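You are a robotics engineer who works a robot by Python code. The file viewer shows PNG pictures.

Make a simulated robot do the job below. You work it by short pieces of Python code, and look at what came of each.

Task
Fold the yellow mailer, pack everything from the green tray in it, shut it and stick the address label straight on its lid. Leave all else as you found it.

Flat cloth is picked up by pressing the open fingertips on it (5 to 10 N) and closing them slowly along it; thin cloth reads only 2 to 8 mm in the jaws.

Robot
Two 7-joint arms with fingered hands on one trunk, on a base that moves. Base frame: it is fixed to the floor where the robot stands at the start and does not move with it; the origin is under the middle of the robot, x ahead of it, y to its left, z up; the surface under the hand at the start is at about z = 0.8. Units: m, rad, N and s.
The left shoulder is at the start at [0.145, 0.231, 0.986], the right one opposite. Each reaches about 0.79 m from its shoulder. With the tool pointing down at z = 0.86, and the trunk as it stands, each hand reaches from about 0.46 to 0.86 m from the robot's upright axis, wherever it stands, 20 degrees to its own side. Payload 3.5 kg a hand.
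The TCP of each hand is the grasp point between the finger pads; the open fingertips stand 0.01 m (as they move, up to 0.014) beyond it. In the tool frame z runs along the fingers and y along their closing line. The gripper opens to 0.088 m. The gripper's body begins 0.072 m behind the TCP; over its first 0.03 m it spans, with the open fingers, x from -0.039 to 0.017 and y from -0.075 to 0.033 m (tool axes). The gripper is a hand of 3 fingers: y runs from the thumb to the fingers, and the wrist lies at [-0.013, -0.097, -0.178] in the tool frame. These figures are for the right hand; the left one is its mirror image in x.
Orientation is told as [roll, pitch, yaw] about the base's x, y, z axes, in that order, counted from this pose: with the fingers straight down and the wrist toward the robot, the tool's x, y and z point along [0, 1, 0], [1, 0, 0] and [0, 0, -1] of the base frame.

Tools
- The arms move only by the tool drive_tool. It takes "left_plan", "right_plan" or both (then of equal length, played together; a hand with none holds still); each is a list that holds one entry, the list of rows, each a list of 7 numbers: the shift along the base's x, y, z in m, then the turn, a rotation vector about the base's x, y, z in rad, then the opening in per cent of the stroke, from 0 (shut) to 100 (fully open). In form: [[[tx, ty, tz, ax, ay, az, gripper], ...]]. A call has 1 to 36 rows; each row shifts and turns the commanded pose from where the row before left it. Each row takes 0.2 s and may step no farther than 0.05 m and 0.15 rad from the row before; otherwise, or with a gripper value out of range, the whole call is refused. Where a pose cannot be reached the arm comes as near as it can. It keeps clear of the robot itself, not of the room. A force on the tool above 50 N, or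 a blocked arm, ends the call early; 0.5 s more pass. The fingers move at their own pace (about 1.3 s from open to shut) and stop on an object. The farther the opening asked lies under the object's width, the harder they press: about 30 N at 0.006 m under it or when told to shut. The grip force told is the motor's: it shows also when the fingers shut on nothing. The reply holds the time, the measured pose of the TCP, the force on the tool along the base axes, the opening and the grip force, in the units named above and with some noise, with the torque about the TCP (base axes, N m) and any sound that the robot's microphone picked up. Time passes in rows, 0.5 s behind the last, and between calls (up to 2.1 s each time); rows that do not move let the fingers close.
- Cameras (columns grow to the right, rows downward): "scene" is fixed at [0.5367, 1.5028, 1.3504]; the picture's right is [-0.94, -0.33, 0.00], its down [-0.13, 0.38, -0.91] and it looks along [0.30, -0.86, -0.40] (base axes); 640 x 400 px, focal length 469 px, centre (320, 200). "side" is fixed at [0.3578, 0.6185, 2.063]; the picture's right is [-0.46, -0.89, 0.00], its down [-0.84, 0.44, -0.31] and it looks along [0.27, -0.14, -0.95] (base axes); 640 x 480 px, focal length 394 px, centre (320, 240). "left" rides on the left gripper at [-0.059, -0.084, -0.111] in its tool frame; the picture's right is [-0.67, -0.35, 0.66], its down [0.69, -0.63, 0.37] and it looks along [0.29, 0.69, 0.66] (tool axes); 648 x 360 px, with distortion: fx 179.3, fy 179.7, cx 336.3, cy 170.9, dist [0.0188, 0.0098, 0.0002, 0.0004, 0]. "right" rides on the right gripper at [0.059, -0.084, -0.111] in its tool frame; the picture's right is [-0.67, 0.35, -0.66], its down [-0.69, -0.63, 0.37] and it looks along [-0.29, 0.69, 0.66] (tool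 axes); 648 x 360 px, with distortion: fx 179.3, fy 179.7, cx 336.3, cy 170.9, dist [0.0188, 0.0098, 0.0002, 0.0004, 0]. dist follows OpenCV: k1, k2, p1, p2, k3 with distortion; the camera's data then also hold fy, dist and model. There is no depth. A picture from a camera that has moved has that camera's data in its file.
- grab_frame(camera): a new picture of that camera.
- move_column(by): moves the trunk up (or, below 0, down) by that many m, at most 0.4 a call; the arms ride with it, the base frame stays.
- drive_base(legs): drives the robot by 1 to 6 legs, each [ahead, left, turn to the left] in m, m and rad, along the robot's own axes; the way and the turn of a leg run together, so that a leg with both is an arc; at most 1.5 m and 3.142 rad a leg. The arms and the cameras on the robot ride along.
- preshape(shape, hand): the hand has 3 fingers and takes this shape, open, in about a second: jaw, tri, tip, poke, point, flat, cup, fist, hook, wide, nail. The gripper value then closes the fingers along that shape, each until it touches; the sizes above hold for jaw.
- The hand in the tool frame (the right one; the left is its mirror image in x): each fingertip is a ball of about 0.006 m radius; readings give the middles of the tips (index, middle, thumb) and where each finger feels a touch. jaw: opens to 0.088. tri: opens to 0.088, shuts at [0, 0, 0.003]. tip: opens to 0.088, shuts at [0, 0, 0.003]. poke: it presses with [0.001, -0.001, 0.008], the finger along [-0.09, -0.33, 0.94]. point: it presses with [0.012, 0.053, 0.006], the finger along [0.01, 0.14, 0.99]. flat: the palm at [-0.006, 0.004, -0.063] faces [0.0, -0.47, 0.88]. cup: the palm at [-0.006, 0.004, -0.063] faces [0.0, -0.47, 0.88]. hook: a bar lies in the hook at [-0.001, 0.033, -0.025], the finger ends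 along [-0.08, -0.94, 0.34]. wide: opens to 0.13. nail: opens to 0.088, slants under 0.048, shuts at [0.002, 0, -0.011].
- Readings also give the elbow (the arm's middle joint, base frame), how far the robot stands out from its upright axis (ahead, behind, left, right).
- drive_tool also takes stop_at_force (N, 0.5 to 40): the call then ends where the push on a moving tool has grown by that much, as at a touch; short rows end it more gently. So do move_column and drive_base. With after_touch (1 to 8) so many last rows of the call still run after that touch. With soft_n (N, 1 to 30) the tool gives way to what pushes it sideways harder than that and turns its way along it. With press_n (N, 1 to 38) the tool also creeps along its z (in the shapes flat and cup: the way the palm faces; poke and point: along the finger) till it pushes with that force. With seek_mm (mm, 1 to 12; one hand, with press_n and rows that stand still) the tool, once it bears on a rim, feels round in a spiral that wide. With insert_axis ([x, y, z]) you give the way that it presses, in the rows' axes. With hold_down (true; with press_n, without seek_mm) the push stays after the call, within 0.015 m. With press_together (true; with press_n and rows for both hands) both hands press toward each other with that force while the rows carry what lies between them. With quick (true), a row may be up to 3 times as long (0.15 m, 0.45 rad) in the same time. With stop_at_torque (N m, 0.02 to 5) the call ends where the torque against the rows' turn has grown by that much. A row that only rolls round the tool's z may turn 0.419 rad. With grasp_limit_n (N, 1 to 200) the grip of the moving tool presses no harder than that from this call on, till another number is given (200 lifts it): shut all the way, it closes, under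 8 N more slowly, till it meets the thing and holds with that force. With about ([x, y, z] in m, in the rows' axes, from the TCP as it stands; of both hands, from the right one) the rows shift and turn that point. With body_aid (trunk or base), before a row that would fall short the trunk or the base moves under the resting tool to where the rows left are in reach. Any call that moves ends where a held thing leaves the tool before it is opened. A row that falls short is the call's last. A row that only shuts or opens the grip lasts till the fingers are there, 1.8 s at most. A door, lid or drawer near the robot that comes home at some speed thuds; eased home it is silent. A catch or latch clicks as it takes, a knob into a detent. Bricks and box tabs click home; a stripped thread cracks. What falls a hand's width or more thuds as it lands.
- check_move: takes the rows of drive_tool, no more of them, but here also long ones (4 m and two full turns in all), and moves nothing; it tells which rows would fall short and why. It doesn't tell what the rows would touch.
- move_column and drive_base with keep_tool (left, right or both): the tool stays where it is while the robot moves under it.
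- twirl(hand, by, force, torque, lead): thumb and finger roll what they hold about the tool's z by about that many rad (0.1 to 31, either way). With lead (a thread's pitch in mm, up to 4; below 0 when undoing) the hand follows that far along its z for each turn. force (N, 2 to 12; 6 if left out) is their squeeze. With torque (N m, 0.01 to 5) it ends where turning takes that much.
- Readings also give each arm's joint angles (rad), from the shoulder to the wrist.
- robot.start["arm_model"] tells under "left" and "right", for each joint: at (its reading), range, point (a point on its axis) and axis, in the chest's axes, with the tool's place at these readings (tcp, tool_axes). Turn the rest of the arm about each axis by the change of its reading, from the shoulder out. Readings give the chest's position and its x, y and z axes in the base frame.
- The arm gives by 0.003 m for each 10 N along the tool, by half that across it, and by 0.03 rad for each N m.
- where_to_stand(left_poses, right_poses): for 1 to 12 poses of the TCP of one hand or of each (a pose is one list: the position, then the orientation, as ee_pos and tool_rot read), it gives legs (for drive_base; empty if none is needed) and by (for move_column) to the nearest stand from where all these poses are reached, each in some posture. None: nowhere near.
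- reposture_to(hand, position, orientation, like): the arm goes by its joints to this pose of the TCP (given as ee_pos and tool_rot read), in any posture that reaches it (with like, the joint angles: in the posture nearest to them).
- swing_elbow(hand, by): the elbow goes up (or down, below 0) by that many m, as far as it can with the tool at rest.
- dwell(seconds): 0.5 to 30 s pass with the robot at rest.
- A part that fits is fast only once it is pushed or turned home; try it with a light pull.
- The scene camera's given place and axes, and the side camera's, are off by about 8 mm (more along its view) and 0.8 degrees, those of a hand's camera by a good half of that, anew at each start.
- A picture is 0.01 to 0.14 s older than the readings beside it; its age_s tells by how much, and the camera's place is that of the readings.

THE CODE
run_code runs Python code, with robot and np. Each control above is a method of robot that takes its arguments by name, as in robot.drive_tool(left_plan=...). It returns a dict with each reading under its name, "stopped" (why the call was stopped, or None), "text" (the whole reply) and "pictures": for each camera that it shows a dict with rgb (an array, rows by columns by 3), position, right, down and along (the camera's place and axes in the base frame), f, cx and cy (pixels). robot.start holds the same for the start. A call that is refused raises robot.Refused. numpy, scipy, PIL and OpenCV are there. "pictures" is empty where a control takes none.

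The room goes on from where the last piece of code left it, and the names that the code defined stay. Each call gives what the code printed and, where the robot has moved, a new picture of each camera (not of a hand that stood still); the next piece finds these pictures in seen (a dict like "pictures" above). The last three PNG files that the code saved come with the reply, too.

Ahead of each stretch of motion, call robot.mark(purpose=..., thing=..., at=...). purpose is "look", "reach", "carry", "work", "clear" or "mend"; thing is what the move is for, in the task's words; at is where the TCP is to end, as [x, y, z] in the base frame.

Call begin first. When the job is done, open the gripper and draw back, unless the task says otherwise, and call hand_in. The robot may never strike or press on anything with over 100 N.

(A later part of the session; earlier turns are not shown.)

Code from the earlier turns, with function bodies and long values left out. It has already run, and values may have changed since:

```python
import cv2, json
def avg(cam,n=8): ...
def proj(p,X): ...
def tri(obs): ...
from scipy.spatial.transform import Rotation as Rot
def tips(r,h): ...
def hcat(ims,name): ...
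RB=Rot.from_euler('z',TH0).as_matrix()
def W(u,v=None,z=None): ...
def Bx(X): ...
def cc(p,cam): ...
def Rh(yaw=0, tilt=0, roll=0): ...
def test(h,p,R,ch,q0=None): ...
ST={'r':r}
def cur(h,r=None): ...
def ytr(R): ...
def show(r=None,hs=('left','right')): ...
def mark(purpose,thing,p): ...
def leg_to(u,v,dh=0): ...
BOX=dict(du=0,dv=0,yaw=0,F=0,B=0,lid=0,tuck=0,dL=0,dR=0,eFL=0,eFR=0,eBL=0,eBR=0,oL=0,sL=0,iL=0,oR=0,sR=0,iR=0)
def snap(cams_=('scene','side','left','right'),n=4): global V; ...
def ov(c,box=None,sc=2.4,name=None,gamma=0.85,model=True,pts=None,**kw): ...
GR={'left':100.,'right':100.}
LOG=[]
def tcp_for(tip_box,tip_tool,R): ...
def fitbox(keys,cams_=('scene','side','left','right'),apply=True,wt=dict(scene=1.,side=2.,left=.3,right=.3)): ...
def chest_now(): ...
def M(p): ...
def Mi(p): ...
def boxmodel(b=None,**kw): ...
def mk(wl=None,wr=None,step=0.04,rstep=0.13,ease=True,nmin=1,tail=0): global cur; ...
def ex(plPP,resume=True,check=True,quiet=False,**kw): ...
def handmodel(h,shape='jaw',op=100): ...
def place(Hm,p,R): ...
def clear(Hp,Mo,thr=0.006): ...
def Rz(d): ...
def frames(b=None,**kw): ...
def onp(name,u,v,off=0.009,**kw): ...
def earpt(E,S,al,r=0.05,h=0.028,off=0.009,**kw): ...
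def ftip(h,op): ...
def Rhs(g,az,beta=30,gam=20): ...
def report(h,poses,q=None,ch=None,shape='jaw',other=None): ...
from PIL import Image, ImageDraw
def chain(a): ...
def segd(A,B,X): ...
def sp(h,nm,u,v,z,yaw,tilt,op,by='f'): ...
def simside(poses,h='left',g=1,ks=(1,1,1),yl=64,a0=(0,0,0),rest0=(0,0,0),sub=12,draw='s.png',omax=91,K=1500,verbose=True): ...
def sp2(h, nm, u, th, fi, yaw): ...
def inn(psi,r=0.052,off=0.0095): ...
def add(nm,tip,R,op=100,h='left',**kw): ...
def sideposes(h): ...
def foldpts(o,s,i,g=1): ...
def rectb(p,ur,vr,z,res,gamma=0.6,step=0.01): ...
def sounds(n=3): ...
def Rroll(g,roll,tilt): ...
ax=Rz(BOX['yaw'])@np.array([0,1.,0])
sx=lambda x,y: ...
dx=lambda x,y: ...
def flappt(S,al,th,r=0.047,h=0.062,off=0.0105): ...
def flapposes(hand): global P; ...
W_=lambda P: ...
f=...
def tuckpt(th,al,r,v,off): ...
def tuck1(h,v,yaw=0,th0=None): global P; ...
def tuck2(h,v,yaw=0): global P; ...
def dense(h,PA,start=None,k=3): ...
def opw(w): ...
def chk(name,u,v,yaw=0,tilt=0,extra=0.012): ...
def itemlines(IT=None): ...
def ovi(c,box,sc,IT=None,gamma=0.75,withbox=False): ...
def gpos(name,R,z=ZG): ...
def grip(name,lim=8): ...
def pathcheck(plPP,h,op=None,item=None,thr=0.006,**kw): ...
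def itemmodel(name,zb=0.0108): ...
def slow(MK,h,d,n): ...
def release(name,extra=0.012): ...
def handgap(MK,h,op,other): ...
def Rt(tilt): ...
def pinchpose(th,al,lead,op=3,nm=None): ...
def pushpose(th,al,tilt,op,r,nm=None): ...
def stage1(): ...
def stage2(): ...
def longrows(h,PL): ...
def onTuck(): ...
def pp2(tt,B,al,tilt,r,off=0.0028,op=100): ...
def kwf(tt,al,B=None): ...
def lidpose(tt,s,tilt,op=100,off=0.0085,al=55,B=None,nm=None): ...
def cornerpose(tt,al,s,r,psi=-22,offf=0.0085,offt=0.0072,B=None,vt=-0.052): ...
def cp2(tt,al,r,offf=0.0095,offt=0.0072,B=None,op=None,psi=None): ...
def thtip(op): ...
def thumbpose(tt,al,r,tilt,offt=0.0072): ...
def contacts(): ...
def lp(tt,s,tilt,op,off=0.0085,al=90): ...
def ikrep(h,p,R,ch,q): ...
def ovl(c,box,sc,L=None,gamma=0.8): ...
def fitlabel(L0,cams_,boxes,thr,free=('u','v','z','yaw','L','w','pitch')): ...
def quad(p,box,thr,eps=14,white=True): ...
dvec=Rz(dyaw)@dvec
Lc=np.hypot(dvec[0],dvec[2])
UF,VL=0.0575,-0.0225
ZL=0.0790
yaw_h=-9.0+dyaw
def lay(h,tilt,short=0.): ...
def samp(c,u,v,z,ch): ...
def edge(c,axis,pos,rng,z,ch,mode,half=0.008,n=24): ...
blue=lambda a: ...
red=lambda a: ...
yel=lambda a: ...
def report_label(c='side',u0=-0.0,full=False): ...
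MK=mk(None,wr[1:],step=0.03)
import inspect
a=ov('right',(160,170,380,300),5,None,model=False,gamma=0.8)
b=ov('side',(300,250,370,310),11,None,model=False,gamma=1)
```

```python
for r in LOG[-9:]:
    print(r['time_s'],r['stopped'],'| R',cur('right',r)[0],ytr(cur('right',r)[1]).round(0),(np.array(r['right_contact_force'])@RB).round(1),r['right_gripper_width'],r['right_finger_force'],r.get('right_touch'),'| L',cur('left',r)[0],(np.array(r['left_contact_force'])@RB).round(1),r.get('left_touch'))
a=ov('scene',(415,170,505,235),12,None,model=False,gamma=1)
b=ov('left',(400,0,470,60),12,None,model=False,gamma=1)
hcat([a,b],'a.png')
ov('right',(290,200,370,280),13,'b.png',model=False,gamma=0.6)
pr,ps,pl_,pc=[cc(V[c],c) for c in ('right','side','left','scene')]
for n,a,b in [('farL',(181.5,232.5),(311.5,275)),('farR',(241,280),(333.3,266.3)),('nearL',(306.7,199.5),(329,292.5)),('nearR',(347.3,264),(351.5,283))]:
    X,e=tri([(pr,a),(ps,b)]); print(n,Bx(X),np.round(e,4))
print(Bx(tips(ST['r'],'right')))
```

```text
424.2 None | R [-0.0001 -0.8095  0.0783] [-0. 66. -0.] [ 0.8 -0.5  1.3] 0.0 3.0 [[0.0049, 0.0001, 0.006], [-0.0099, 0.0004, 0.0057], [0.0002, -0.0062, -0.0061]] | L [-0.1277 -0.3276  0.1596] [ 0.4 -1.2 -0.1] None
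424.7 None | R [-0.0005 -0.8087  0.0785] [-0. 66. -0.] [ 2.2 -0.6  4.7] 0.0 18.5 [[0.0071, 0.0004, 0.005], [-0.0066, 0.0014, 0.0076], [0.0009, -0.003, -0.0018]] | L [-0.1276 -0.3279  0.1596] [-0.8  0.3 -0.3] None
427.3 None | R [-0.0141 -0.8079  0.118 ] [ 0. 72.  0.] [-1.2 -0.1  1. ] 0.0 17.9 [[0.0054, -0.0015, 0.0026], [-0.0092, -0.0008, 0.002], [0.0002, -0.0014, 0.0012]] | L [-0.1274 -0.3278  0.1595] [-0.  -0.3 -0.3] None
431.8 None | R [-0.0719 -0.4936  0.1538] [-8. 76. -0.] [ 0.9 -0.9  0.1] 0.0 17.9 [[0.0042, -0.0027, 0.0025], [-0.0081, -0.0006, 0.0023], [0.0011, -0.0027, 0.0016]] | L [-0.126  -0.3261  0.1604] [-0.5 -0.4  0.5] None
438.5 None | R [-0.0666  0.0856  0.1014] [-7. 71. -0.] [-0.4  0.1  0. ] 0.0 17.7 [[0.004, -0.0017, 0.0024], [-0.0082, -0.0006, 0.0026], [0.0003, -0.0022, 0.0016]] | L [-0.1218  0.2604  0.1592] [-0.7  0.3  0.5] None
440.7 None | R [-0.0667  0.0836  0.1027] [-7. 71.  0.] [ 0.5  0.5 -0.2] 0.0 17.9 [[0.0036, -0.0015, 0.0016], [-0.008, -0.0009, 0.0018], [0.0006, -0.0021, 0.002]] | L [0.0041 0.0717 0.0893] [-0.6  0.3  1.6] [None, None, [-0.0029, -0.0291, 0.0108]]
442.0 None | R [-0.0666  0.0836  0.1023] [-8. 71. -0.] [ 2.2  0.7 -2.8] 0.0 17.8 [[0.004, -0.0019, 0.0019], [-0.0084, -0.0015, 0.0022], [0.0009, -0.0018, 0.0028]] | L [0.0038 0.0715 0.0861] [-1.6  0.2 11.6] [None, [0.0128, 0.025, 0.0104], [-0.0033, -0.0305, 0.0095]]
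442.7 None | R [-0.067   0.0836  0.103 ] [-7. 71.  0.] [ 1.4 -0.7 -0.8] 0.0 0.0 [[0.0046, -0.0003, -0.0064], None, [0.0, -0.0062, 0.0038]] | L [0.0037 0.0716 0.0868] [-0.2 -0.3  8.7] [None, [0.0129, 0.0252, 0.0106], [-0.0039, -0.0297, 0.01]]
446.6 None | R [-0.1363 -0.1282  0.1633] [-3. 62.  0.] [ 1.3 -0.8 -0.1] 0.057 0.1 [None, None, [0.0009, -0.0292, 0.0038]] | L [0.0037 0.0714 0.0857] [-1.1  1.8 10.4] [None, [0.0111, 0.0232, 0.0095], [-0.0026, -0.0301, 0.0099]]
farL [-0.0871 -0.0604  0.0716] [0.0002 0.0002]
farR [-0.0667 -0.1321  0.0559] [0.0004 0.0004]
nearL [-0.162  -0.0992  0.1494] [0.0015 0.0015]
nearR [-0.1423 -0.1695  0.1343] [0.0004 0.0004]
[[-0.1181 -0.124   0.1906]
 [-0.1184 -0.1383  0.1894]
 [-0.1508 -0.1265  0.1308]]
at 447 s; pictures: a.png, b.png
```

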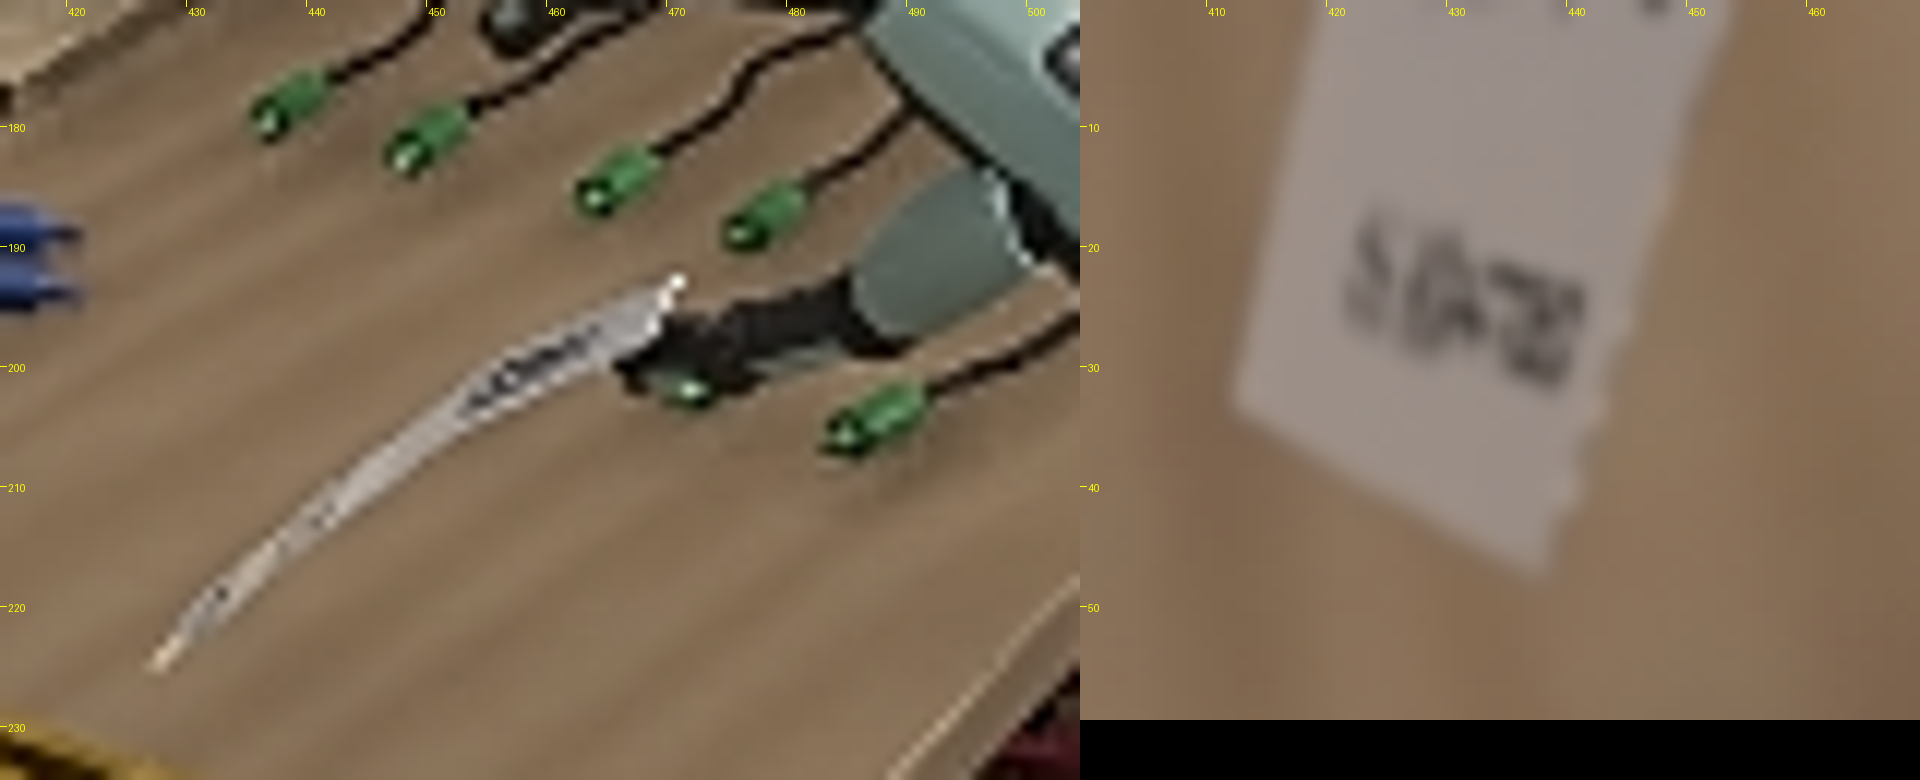

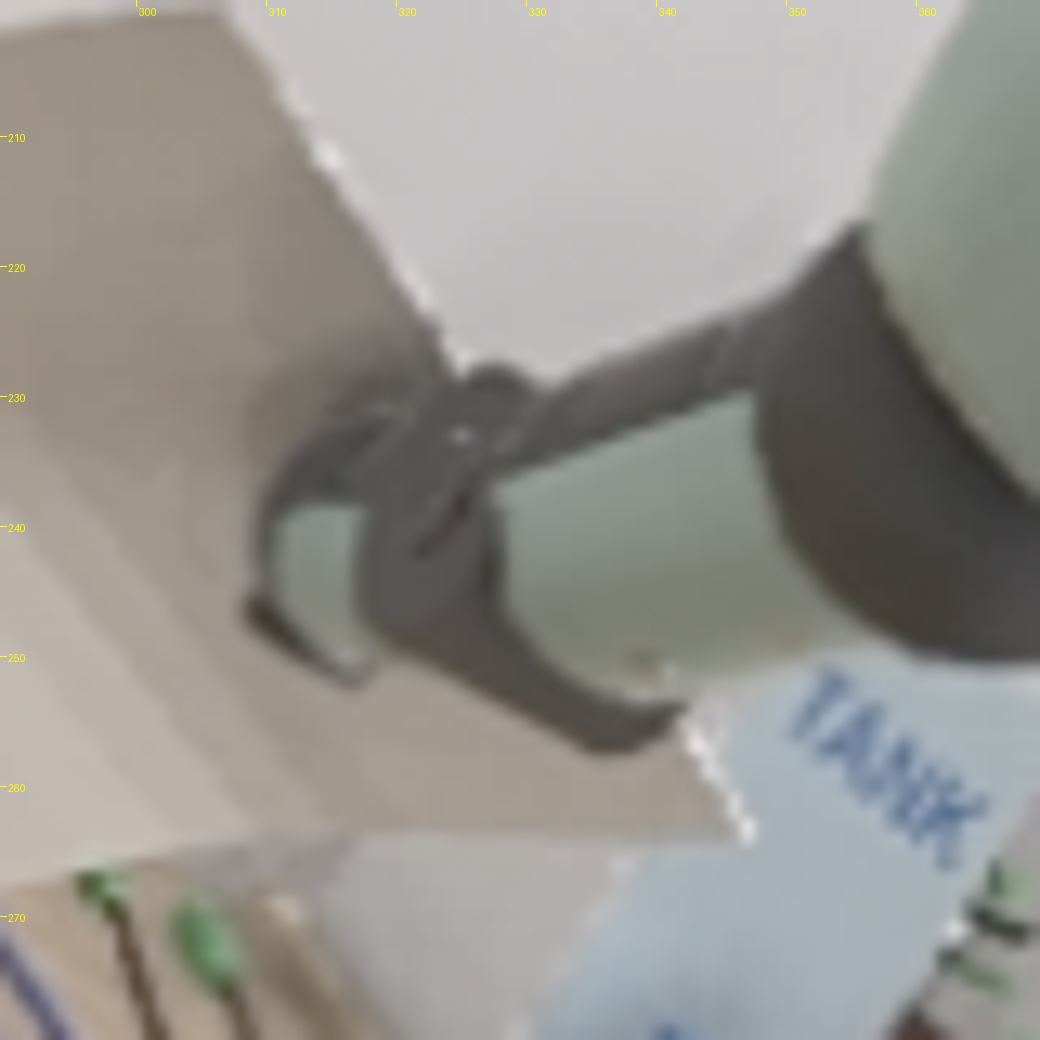

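```python
for r in LOG[-4:]:
    print('\n'.join(l for l in r['text'].split('\n') if l.startswith(('time','right_','stopped','sound','left_contact','left_still')) or not l.startswith(('left','chest','trunk','robot','stands'))))
    print('--')
pl,PP=MK
for h in pl:
    print(h); 
    for row,P in zip(pl[h],PP[h]): print(np.round(P[0],4),ytr(P[1]).round(0),row[6])
print(Lc,dvec,yaw_h)
```

```text
time_s: 440.7
left_contact_force: [-0.5, 0.5, 1.6]
right_ee_pos: [0.6786, 0.6486, 0.9027]
right_tool_rot: [0.001, -1.243, -0.451]
right_contact_force: [0.6, 0.3, -0.2]
right_wrist_torque: [0.02, 0.05, 0.01]
right_gripper_width: 0.0
right_finger_force: 17.9
right_shape: jaw
right_fingertips: [[0.0043, 0.0006, 0.0029], [-0.0082, 0.0033, 0.0032], [0.0, -0.005, 0.0018]]
right_touch: [[0.0036, -0.0015, 0.0016], [-0.008, -0.0009, 0.0018], [0.0006, -0.0021, 0.002]]
right_joint angles: [0.515, 0.195, -0.757, 1.878, -1.059, -1.175, 1.67]
right_elbow: [0.2585, 0.5738, 0.793]
--
time_s: 442.0
left_contact_force: [-1.5, 0.7, 11.6]
left_still pressing with: 10
right_ee_pos: [0.6787, 0.6485, 0.9023]
right_tool_rot: [-0.001, -1.243, -0.451]
right_contact_force: [2.3, 0.0, -2.8]
right_mean force: [1.23, -0.36, -2.23]
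right_wrist_torque: [-0.01, 0.0, 0.01]
right_gripper_width: 0.0
right_finger_force: 17.8
right_shape: jaw
right_fingertips: [[0.0043, 0.0006, 0.0029], [-0.0082, 0.0033, 0.0032], [0.0, -0.005, 0.0018]]
right_touch: [[0.004, -0.0019, 0.0019], [-0.0084, -0.0015, 0.0022], [0.0009, -0.0018, 0.0028]]
right_joint angles: [0.515, 0.195, -0.757, 1.874, -1.059, -1.175, 1.672]
right_elbow: [0.2585, 0.5738, 0.793]
--
time_s: 442.7
left_contact_force: [-0.3, -0.2, 8.7]
left_still pressing with: 10
right_ee_pos: [0.6783, 0.6487, 0.903]
right_tool_rot: [0.001, -1.243, -0.452]
right_contact_force: [1.1, -1.1, -0.8]
right_wrist_torque: [0.02, -0.01, 0.02]
right_gripper_width: 0.0
right_finger_force: 0.0
right_shape: jaw
right_fingertips: [[0.0041, 0.0012, 0.0032], [-0.0091, 0.0041, 0.0031], [0.0002, -0.0099, 0.0019]]
right_touch: [[0.0046, -0.0003, -0.0064], -, [0.0, -0.0062, 0.0038]]
right_joint angles: [0.515, 0.195, -0.757, 1.876, -1.059, -1.175, 1.67]
right_elbow: [0.2585, 0.5738, 0.793]
right joints allow a turn about the tool's z of: [0.524, -4.538]
--
time_s: 446.6
left_contact_force: [-0.5, 2.1, 10.4]
left_still pressing with: 10
right_ee_pos: [0.5457, 0.4696, 0.9633]
right_tool_rot: [0.003, -1.076, -0.376]
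right_contact_force: [1.0, -1.2, -0.1]
right_wrist_torque: [0.02, 0.01, -0.03]
right_gripper_width: 0.057
right_finger_force: 0.1
right_shape: jaw
right_fingertips: [[0.0051, 0.0326, 0.0029], [-0.0092, 0.0317, 0.0038], [0.0009, -0.0355, 0.0026]]
right_touch: [-, -, [0.0009, -0.0292, 0.0038]]
right_joint angles: [0.14, 0.826, -0.197, 2.489, -0.276, -0.984, 1.415]
right_elbow: [0.0998, 0.4322, 0.8659]
right joints allow a turn about the tool's z of: [1.222, -1.396]
--
right
[-0.0819  0.0873  0.1033] [-8. 71. -0.] 11.89347105107111
[-0.1082  0.0857  0.1108] [-8. 71. -0.] 27.347009978557136
[-0.1279  0.0724  0.1242] [-8. 71. -0.] 34.95130373609182
[-0.13    0.0568  0.1324] [-7. 70. -0.] 38.292846629438735
[-0.1316  0.038   0.1402] [-6. 69. -0.] 41.606915846318316
[-0.1329  0.0157  0.1474] [-6. 68. -0.] 44.920985063197904
[-0.1338 -0.01    0.1538] [-5. 66. -0.] 48.235054280077485
[-0.1344 -0.0392  0.1589] [-5. 65. -0.] 51.549123496957066
[-0.1348 -0.072   0.1626] [-4. 64. -0.] 54.863192713836646
[-0.135  -0.1084  0.1647] [-3. 63. -0.] 58.17726193071623
[-0.135 -0.13   0.165] [-3. 62. -0.] 60.0
0.10483416945733237 [ 0.0861 -0.0032 -0.0598] -7.6
at 447 s; pictures: none, as the robot has not moved
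```

```python
LT=M(np.array([[UF,VL+0.038,ZL],[UF,VL-0.038,ZL],[UF-0.1145,VL-0.038,ZL],[UF-0.1145,VL+0.038,ZL]])) if False else np.array([M(p) for p in [[UF,VL+0.038,ZL],[UF,VL-0.038,ZL],[UF-0.1145,VL-0.038,ZL],[UF-0.1145,VL+0.038,ZL]]])
C={}
for n,a,b in [('fL',(181.3,232.5),(311.5,275)),('fR',(241,280),(333.3,266.3)),('nR',(347.5,264),(351.5,283)),('nL',(306.7,199.5),(328.7,292.7))]:
    C[n]=Bx(tri([(pr,a),(ps,b)])[0])
p0,Rr=cur('right'); CT={k:Rr.T@(v-p0) for k,v in C.items()}; print(CT)
lat=(C['fL']-C['fR'])+(C['nL']-C['nR']); lat/=np.linalg.norm(lat)
ch=(C['fL']+C['fR']-C['nL']-C['nR'])/2; print('chord',np.linalg.norm(ch),'skew',np.degrees(np.arcsin(ch@lat/np.linalg.norm(ch)))); ch-=lat*(ch@lat); ch/=np.linalg.norm(ch)
FL=np.c_[ch,lat,np.cross(ch,lat)]; FLt=Rr.T@FL
def Rlab(slope,dyaw=0,droll=0): # hand rotation for a chord slope (deg nose down), label square with the box
    return Rz(BOX['yaw']+dyaw)@Rot.from_euler('x',droll,degrees=True).as_matrix()@Rot.from_euler('y',slope,degrees=True).as_matrix()@FLt.T
farT=(CT['fL']+CT['fR'])/2; THC=np.array([0.0009,-0.0292,0.0038])
print('contact in label frame (from far mid)',FLt.T@(THC-farT))
for s in (45,40,35,30,25):
    R=Rlab(s); p=M((UF,VL,ZL+0.012))-R@farT
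    print(s,ytr(R).round(1),p, 'contact',Mi(p+R@THC))
    report('right',[(p,R,60)])
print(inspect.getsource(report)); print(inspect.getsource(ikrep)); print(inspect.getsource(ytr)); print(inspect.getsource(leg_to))
print([j['range'] for j in robot.start['arm_model']['right']['joints']] if 'joints' in robot.start['arm_model']['right'] else robot.start['arm_model']['right'])
```

```text
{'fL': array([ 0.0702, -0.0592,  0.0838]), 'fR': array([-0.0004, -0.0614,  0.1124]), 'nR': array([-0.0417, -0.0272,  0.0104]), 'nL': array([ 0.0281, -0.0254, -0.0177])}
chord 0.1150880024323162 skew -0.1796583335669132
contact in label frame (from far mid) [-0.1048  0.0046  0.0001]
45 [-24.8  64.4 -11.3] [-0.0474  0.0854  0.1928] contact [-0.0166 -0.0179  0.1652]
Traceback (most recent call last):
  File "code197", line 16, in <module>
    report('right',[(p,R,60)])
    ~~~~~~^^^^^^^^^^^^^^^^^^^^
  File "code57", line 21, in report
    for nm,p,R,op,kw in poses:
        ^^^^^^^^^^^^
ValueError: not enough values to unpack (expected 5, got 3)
at 447 s; pictures: none, as the robot has not moved
```

```python
def layp(h,slope,short=0.,dyaw=0,droll=0,dv=0):
    R=Rlab(slope,dyaw,droll); c=M((UF-np.sqrt(0.1048**2-h**2)+short,VL+0.0046+dv,ZL+h)); return c-R@THC,R
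R=Rlab(36); P1=(M((UF,VL,ZL+0.012))-R@farT,R)
poses=[('pre',*P1,60,{})]+[('h%d'%(h*1000),*layp(h,s,sh),60,{}) for h,s,sh in [(0.06,36,0),(0.04,36,0.001),(0.025,38,0.0015),(0.016,40,0.0015)]]
p,R=layp(0.016,40,0.0015); poses.append(('back',p+Rz(BOX['yaw'])@[-0.03,0,0.01],R,60,{}))
for P in poses: print(P[0],ytr(P[2]).round(1))
report('right',poses)
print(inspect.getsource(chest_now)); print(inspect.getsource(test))
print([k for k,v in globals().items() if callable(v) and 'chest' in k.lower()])
```

```text
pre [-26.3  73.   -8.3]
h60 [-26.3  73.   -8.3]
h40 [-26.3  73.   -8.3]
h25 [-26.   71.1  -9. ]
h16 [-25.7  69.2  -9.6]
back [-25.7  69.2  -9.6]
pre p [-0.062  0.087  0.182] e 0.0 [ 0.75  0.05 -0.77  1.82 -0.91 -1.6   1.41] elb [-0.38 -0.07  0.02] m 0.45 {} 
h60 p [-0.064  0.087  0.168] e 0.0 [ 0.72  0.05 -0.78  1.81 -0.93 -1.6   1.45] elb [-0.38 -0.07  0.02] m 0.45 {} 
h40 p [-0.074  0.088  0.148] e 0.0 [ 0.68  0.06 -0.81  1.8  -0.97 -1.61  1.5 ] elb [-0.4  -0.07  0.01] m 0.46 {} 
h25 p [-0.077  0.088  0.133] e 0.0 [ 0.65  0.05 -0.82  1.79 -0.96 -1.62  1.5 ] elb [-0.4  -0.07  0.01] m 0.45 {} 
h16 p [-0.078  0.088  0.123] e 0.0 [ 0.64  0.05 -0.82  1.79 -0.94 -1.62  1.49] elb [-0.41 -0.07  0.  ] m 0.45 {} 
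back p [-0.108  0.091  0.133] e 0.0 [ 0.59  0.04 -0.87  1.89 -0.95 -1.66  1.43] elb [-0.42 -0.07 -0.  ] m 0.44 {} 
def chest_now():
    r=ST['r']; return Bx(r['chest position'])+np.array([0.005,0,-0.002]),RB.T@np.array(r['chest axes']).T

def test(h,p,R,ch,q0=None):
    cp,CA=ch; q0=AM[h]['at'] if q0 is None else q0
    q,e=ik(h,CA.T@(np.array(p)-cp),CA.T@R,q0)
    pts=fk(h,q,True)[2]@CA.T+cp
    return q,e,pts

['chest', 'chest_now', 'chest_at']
at 447 s; pictures: none, as the robot has not moved
```

```python
P_=avg('right',24); pr2=cc(P_,'right')
g=pr2['rgb'].astype(np.float32).mean(2)
# rectify underside on the chord plane
fm=(C['fL']+C['fR'])/2
S=np.linspace(0.004,-0.12,620); Tt=np.linspace(0.045,-0.045,450)
def sag(s): x=np.clip(-s/0.115,0,1); return 0.020*x*(1-x)
G=fm+S[None,:,None]*FL[:,0]+Tt[:,None,None]*FL[:,1]+sag(S)[None,:,None]*FL[:,2]
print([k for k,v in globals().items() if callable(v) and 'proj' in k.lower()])
uv=proj(pr2,W(G.reshape(-1,3))).reshape(450,620,2).astype(np.float32)
im=cv2.remap(g,uv[...,0],uv[...,1],cv2.INTER_CUBIC)
prof=im[60:160].mean(0); prof2=im[300:390].mean(0)
import matplotlib; matplotlib.use('Agg'); import matplotlib.pyplot as plt
f,ax=plt.subplots(2,1,figsize=(12,10)); ax[0].imshow(im,cmap='gray',extent=(-4,120,-45,45),vmin=110,vmax=185,aspect='auto'); ax[1].plot(-S*1000,prof); ax[1].plot(-S*1000,prof2); ax[1].set_xlim(-4,120); ax[1].set_ylim(110,185); ax[1].grid(); f.savefig('a.png')
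```

```text
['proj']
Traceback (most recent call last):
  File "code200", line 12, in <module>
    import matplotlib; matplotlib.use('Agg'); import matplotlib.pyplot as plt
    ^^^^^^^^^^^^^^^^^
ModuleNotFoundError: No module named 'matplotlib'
at 447 s; pictures: none, as the robot has not moved
```

```python
o=np.clip((im-115)/(185-115)*255,0,255).astype(np.uint8)
gx=cv2.Sobel(cv2.GaussianBlur(im,(0,0),2),cv2.CV_32F,1,0); o2=np.clip(128+gx*60,0,255).astype(np.uint8)
I=Image.fromarray(np.hstack([o,o2])).convert('RGB').resize((1860,675)); d=ImageDraw.Draw(I)
for s in range(0,121,10):
    x=(s+4)/124*930
    for x0 in (0,930): d.line([(x0+x,0),(x0+x,12)],fill=(255,0,0)); d.text((x0+x+2,10),str(s),fill=(255,0,0))
I.save('a.png')
```

```text
at 447 s; pictures: a.png
```

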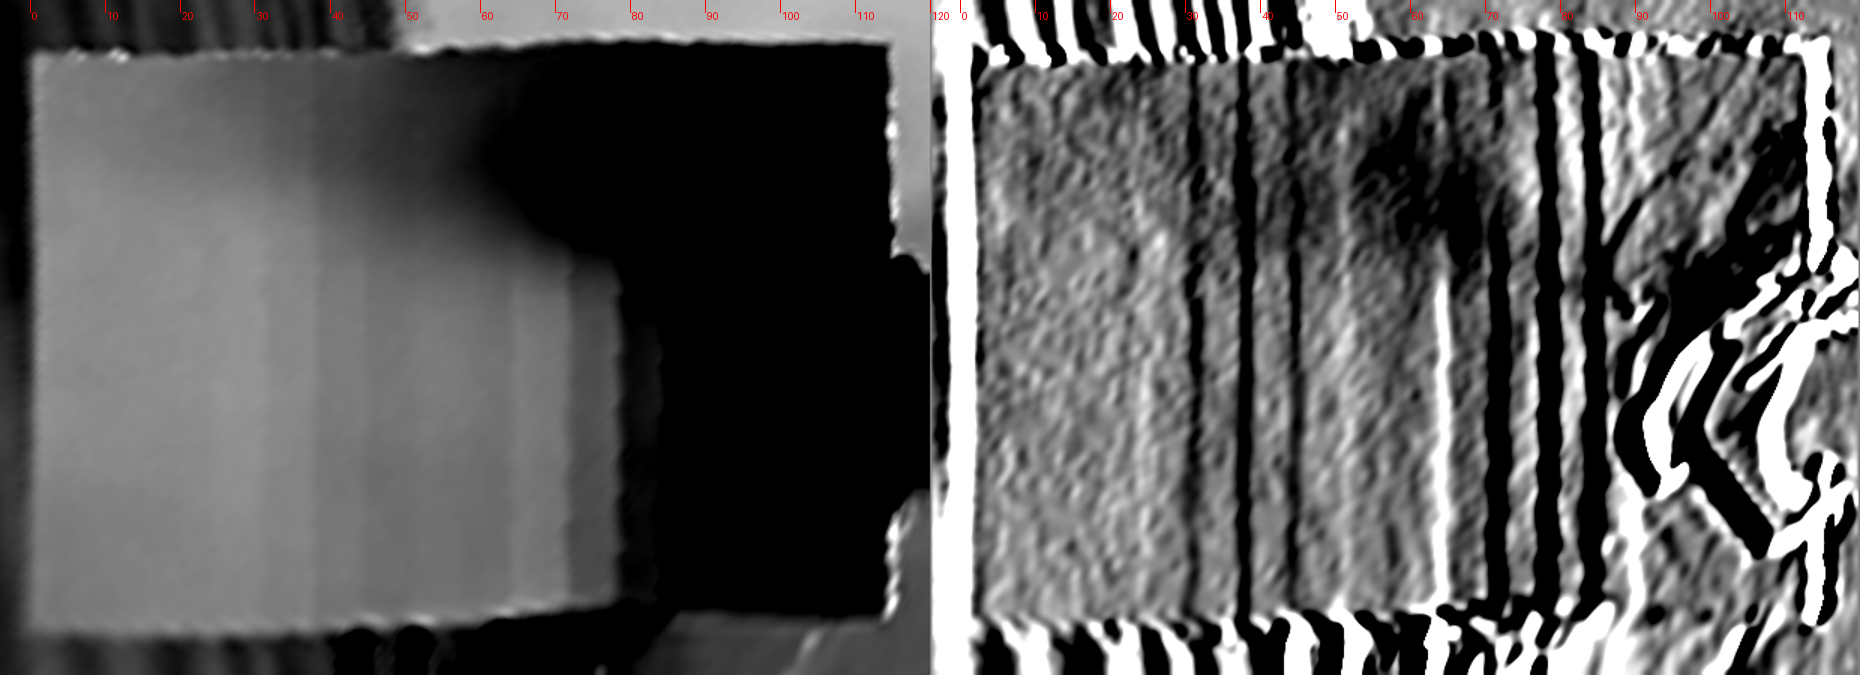

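```python
def gap2(A,B):
    A=np.vstack(list(A.values()));B=np.vstack(list(B.values())); return int(1000*(np.linalg.norm(A[:,None,:3]-B[None,:,:3],axis=2)-A[:,None,3]-B[None,:,3]).min())
def layq(h1,a,slope,back=0.,dv=0.,dyaw=0,droll=0):
    R=Rlab(slope,dyaw,droll); run_=np.sqrt(0.0763**2-h1**2)+0.0285*np.cos(np.radians(a))
    c=M((UF-run_-back,VL+0.0046+dv,ZL+h1+0.0285*np.sin(np.radians(a)))); return c-R@THC,R
pf,Rf=layq(0.0005,32,43)
HR=place(handmodel('right','jaw',60),pf,Rf); print('final',pf,ytr(Rf),clear(HR,boxmodel(),0.01))
for yaw,roll in [(-58,0),(-58,8),(-58,-8),(-58,-14),(-50,-10),(-66,-10)]:
    RL=Rh(yaw,0,roll); pL=tcp_for(M((0.002,0.002,ZL+0.006)),thtip(45),RL)
    HL=place(handmodel('left','jaw',45),pL,RL)
    print(yaw,roll,'gap',gap2(HL,HR),'fingers',Mi(pL+RL@np.array([-0.0066,0.0262,0.0028])),Mi(pL+RL@np.array([0.0082,0.0255,0.003])))
    report('left',[('L',pL,RL,45,{})])
pl0,RL0=cur('left'); R=Rlab(37); P1=(M((UF,VL,ZL+0.012))-R@farT,R)
pH=M((0.02,0.105,0.125))
mid=np.array([-0.108,-0.06,0.212]); Rm=(Rot.from_matrix(Rr)*Rot.from_rotvec(0.55*(Rot.from_matrix(Rr).inv()*Rot.from_matrix(R)).as_rotvec())).as_matrix()
MK=mk([(pl0+[0,0.004,0.02],None,None),(pH,None,None)],[(mid,Rm,60),(P1[0]+[-0.004,-0.02,0.014],R,60),(P1[0],R,60)],step=0.028,rstep=0.08)
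for (p,Rq,g),(p2,R2,g2) in zip(MK[1]['right'],MK[1]['left']):
    Lb=np.array([p+Rq@CT[k] for k in('fL','fR')])
    print(p.round(3),ytr(Rq).round(0),'farL',Mi(Lb[0]).round(3),'farR z',Lb[1][2].round(3),'| L',Mi(p2).round(3),'gap',gap2(place(handmodel('left','jaw',45),p2,R2),place(handmodel('right','jaw',60),p,Rq)),clear(place(handmodel('right','jaw',60),p,Rq),boxmodel(),0.01))
print(robot.check_move(**{h+'_plan':[v] for h,v in MK[0].items()})['text'][:300])
```

```text
final [-0.0746  0.0881  0.1225] [-25.2019  66.2966 -10.6526] {}
-58 0 gap 0 fingers [ 0.0288 -0.0434  0.0832] [ 0.0401 -0.0337  0.083 ]
L p [-0.023  0.081  0.086] e 0.0 [ 1.31  0.38 -0.66  1.38  1.44 -1.56  0.48] elb [-0.22  0.39  0.17] m 0.78 {'index-lid': 0, 'middle-lid': -1, 'thumb-lid': 2} 
-58 8 gap -9 fingers [ 0.0291 -0.0432  0.0823] [ 0.0402 -0.0336  0.0842]
L p [-0.024  0.081  0.086] e 0.0 [ 1.31  0.39 -0.72  1.46  1.33 -1.57  0.52] elb [-0.22  0.39  0.17] m 0.79 {'index-lid': 0, 'middle-lid': 1, 'thumb-lid': 2} 
-58 -8 gap 9 fingers [ 0.0287 -0.0435  0.0841] [ 0.0398 -0.0339  0.0819]
L p [-0.023  0.081  0.086] e 0.0 [ 1.31  0.37 -0.61  1.3   1.56 -1.57  0.44] elb [-0.22  0.39  0.17] m 0.77 {'index-lid': 1, 'middle-lid': -2, 'thumb-lid': 2} 
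-58 -14 gap 16 fingers [ 0.0286 -0.0435  0.0849] [ 0.0395 -0.0342  0.0811]
L p [-0.023  0.081  0.086] e 0.0 [ 1.31  0.36 -0.58  1.22  1.65 -1.57  0.41] elb [-0.22  0.38  0.17] m 0.76 {'index-lid': 2, 'middle-lid': -3, 'thumb-lid': 2} 
-50 -10 gap 11 fingers [ 0.0347 -0.0393  0.0844] [ 0.0444 -0.0284  0.0816]
L p [-0.02   0.083  0.086] e 0.0 [ 1.29  0.38 -0.62  1.34  1.49 -1.55  0.6 ] elb [-0.23  0.39  0.17] m 0.78 {'index-lid': 1, 'middle-lid': -2, 'thumb-lid': 2} 
-66 -10 gap 11 fingers [ 0.0221 -0.0467  0.0844] [ 0.0343 -0.0389  0.0816]
L p [-0.026  0.079  0.086] e 0.0 [ 1.33  0.35 -0.59  1.2   1.69 -1.6   0.27] elb [-0.22  0.38  0.18] m 0.75 {'index-lid': 1, 'middle-lid': -2, 'thumb-lid': 2} 
Traceback (most recent call last):
  File "code202", line 16, in <module>
    MK=mk([(pl0+[0,0.004,0.02],None,None),(pH,None,None)],[(mid,Rm,60),(P1[0]+[-0.004,-0.02,0.014],R,60),(P1[0],R,60)],step=0.028,rstep=0.08)
  File "code36", line 13, in mk
    try: pl=plan(wl,wr,step,rstep,ease,nmin)
            ~~~~^^^^^^^^^^^^^^^^^^^^^^^^^^^^
  File "code13", line 29, in plan
    ps=PchipInterpolator(t,np.array([a[0] for a in k]))(ts); Rs=Slerp(t,Rot.from_matrix([a[1] for a in k]))(ts).as_matrix(); gs=np.interp(ts,t,[a[2] for a in k])
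       ~~~~~~~~~~~~~~~~~^^^^^^^^^^^^^^^^^^^^^^^^^^^^^^^
ValueError: The length of `y` along `axis`=0 doesn't match the length of `x`
at 447 s; pictures: scene, side
```

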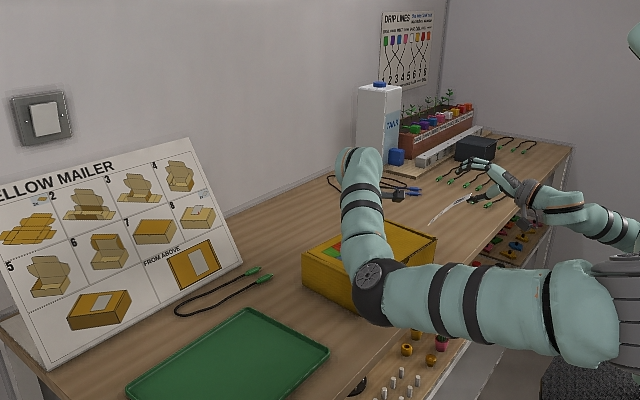

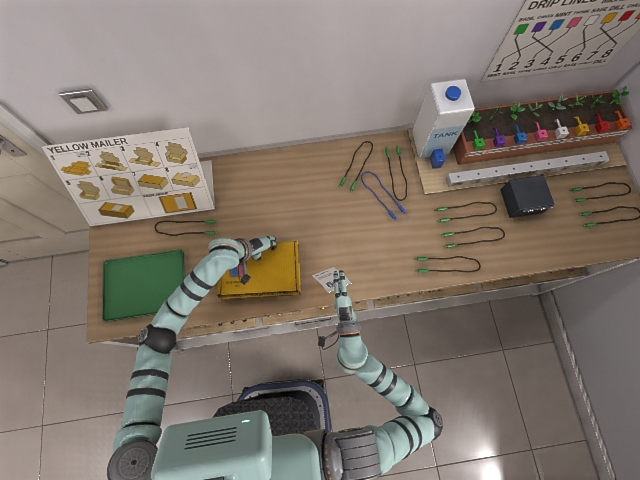

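```python
RLp=Rh(-58,0,-12)
MK=mk([(pl0+[0.002,0.035,0.028],RL0,45),(pH+[0,-0.006,0],RLp,45),(pH,RLp,45)],[(mid,Rm,60),(P1[0]+[-0.004,-0.02,0.014],R,60),(P1[0],R,60)],step=0.028,rstep=0.08)
for (p,Rq,g),(p2,R2,g2) in zip(MK[1]['right'],MK[1]['left']):
    Lb=np.array([p+Rq@CT[k] for k in('fL','fR')])
    print(p.round(3),ytr(Rq).round(0),'farL',Mi(Lb[0]).round(3),'farR z',Lb[1][2].round(3),'| L',Mi(p2).round(3),'gap',gap2(place(handmodel('left','jaw',45),p2,R2),place(handmodel('right','jaw',60),p,Rq)),clear(place(handmodel('right','jaw',60),p,Rq),boxmodel(),0.01))
print(robot.check_move(**{h+'_plan':[v] for h,v in MK[0].items()})['text'][:300])
print(GR)
```

```text
[-0.131 -0.119  0.175] [-5. 62. -1.] farL [-0.023 -0.159  0.083] farR z 0.068 | L [ 0.047 -0.02   0.087] gap 196 {}
[-0.123 -0.099  0.195] [-9. 64. -3.] farL [-0.01  -0.144  0.102] farR z 0.09 | L [ 0.046 -0.011  0.1  ] gap 184 {}
[-0.114 -0.077  0.209] [-13.  66.  -4.] farL [ 0.002 -0.128  0.115] farR z 0.106 | L [0.045 0.001 0.109] gap 168 {}
[-0.106 -0.054  0.212] [-16.  67.  -5.] farL [ 0.014 -0.11   0.119] farR z 0.112 | L [0.044 0.013 0.115] gap 151 {}
[-0.096 -0.029  0.211] [-18.  68.  -6.] farL [ 0.024 -0.088  0.118] farR z 0.113 | L [0.04  0.031 0.118] gap 142 {}
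[-0.086 -0.002  0.209] [-20.  69.  -7.] farL [ 0.034 -0.064  0.116] farR z 0.112 | L [0.033 0.053 0.121] gap 134 {}
[-0.077  0.025  0.205] [-23.  70.  -8.] farL [ 0.043 -0.041  0.113] farR z 0.11 | L [0.027 0.074 0.123] gap 128 {}
[-0.069  0.051  0.201] [-25.  71.  -8.] farL [ 0.051 -0.018  0.108] farR z 0.107 | L [0.022 0.091 0.125] gap 119 {}
[-0.063  0.075  0.193] [-26.  72.  -9.] farL [0.056 0.003 0.101] farR z 0.101 | L [0.02  0.102 0.125] gap 104 {}
[-0.061  0.087  0.183] [-26.  72.  -9.] farL [0.057 0.016 0.091] farR z 0.091 | L [0.02  0.105 0.125] gap 93 {}
every row is in reach
left fingertips at the last pose, as now bent (base frame): [[0.771, 0.718, 0.923], [0.784, 0.722, 0.92], [0.764, 0.77, 0.923]]
right fingertips at the last pose, as now bent (base frame): [[0.701, 0.648, 1.011], [0.691, 0.638, 1.014], [0.676, 0.652, 0.95]]
{'left': 45, 'right': 60.0}
at 447 s; pictures: scene, side
```

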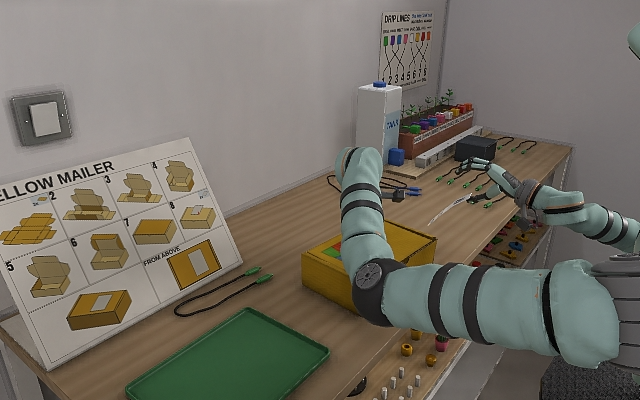

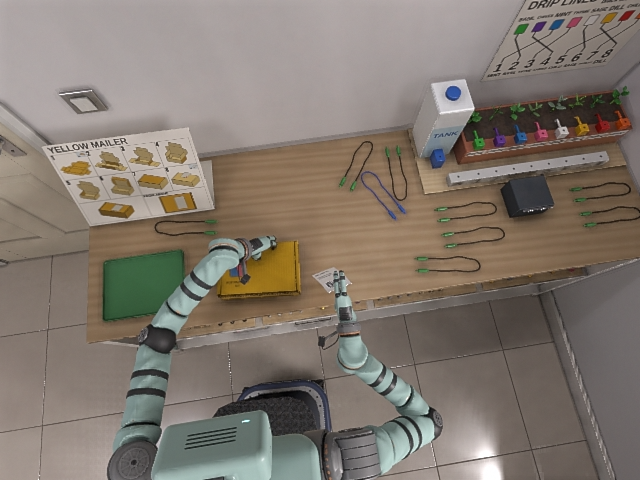

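```python
R=Rlab(37); P1=(M((UF,VL,ZL+0.015))-R@farT,R)
def Rmix(A,B,t): return A@Rot.from_rotvec(t*Rot.from_matrix(A.T@B).as_rotvec()).as_matrix()
MK=mk([(pl0+[0,0,0.016],RL0,45),(pl0+[0.002,0.04,0.032],Rmix(RL0,RLp,0.4),45),(pH+[0,-0.006,0],RLp,45),(pH,RLp,45)],
      [(p0+[0.008,0.012,0.024],Rmix(Rr,R,0.15),60),(mid+[0,0,0.003],Rmix(Rr,R,0.55),60),(P1[0]+[-0.004,-0.02,0.012],R,60),(P1[0],R,60)],step=0.021,rstep=0.06)
print([np.round(Mi(p),3).tolist() for p,_,_ in MK[1]['left'][:4]],len(MK[1]['left']))
mark('mend','address label',P1[0])
ex(MK)
snap(n=8); fitbox(['du','dv','yaw'])
a=ov('side',(210,225,320,315),8,None,model=True)
b=ov('right',(150,150,400,320),4,None,model=False)
hcat([a,b],'a.png')
ov('left',None,2.4,'b.png',model=True)
ov('scene',(280,130,480,310),5,'c.png',model=False)
```

```text
[[0.046, -0.025, 0.089], [0.046, -0.025, 0.102], [0.046, -0.019, 0.109], [0.045, -0.005, 0.114]] 14
t 451.0 stopped: None | base [-0.6181  0.1534] -0.059 chest z 1.0862 [-0.166, 0.289]
  left jaw p [-0.0097  0.2048  0.1243] ytr [-57.9  -0.3 -12.3] F [-0.9  0.6 -0.4] w 0.0391 gf 0.1 elbow [-0.23  0.47  0.19] q [ 1.25  0.64 -0.48  1.39  1.88 -1.72  0.39]
     tips [[-0.0008, 0.1806, 0.122], [0.0109, 0.1869, 0.1186], [-0.0247, 0.2262, 0.122]]
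  right jaw p [-0.062   0.0867  0.1861] ytr [-26.   72.1  -9. ] F [ 0.4  0.4 -0.3] w 0.0531 gf 0.1 elbow [-0.38 -0.07  0.03] q [ 0.77  0.06 -0.77  1.85 -0.86 -1.63  1.38]
     tips [[-0.0463, 0.0898, 0.2151], [-0.052, 0.0767, 0.2162], [-0.0716, 0.0855, 0.153]]
  >> right_touch: [-, -, [0.0003, -0.0298, 0.0031]]
  >> left joints allow a turn about the tool's z of: [1.047, -2.443]
  >> right joints allow a turn about the tool's z of: [0.524, -4.363]
fit {'du': -0.0369, 'dv': 0.1018, 'yaw': -6.8667} cost 8856 -> 8720
at 451 s; pictures: scene, right, left, side, a.png, b.png, c.png
```

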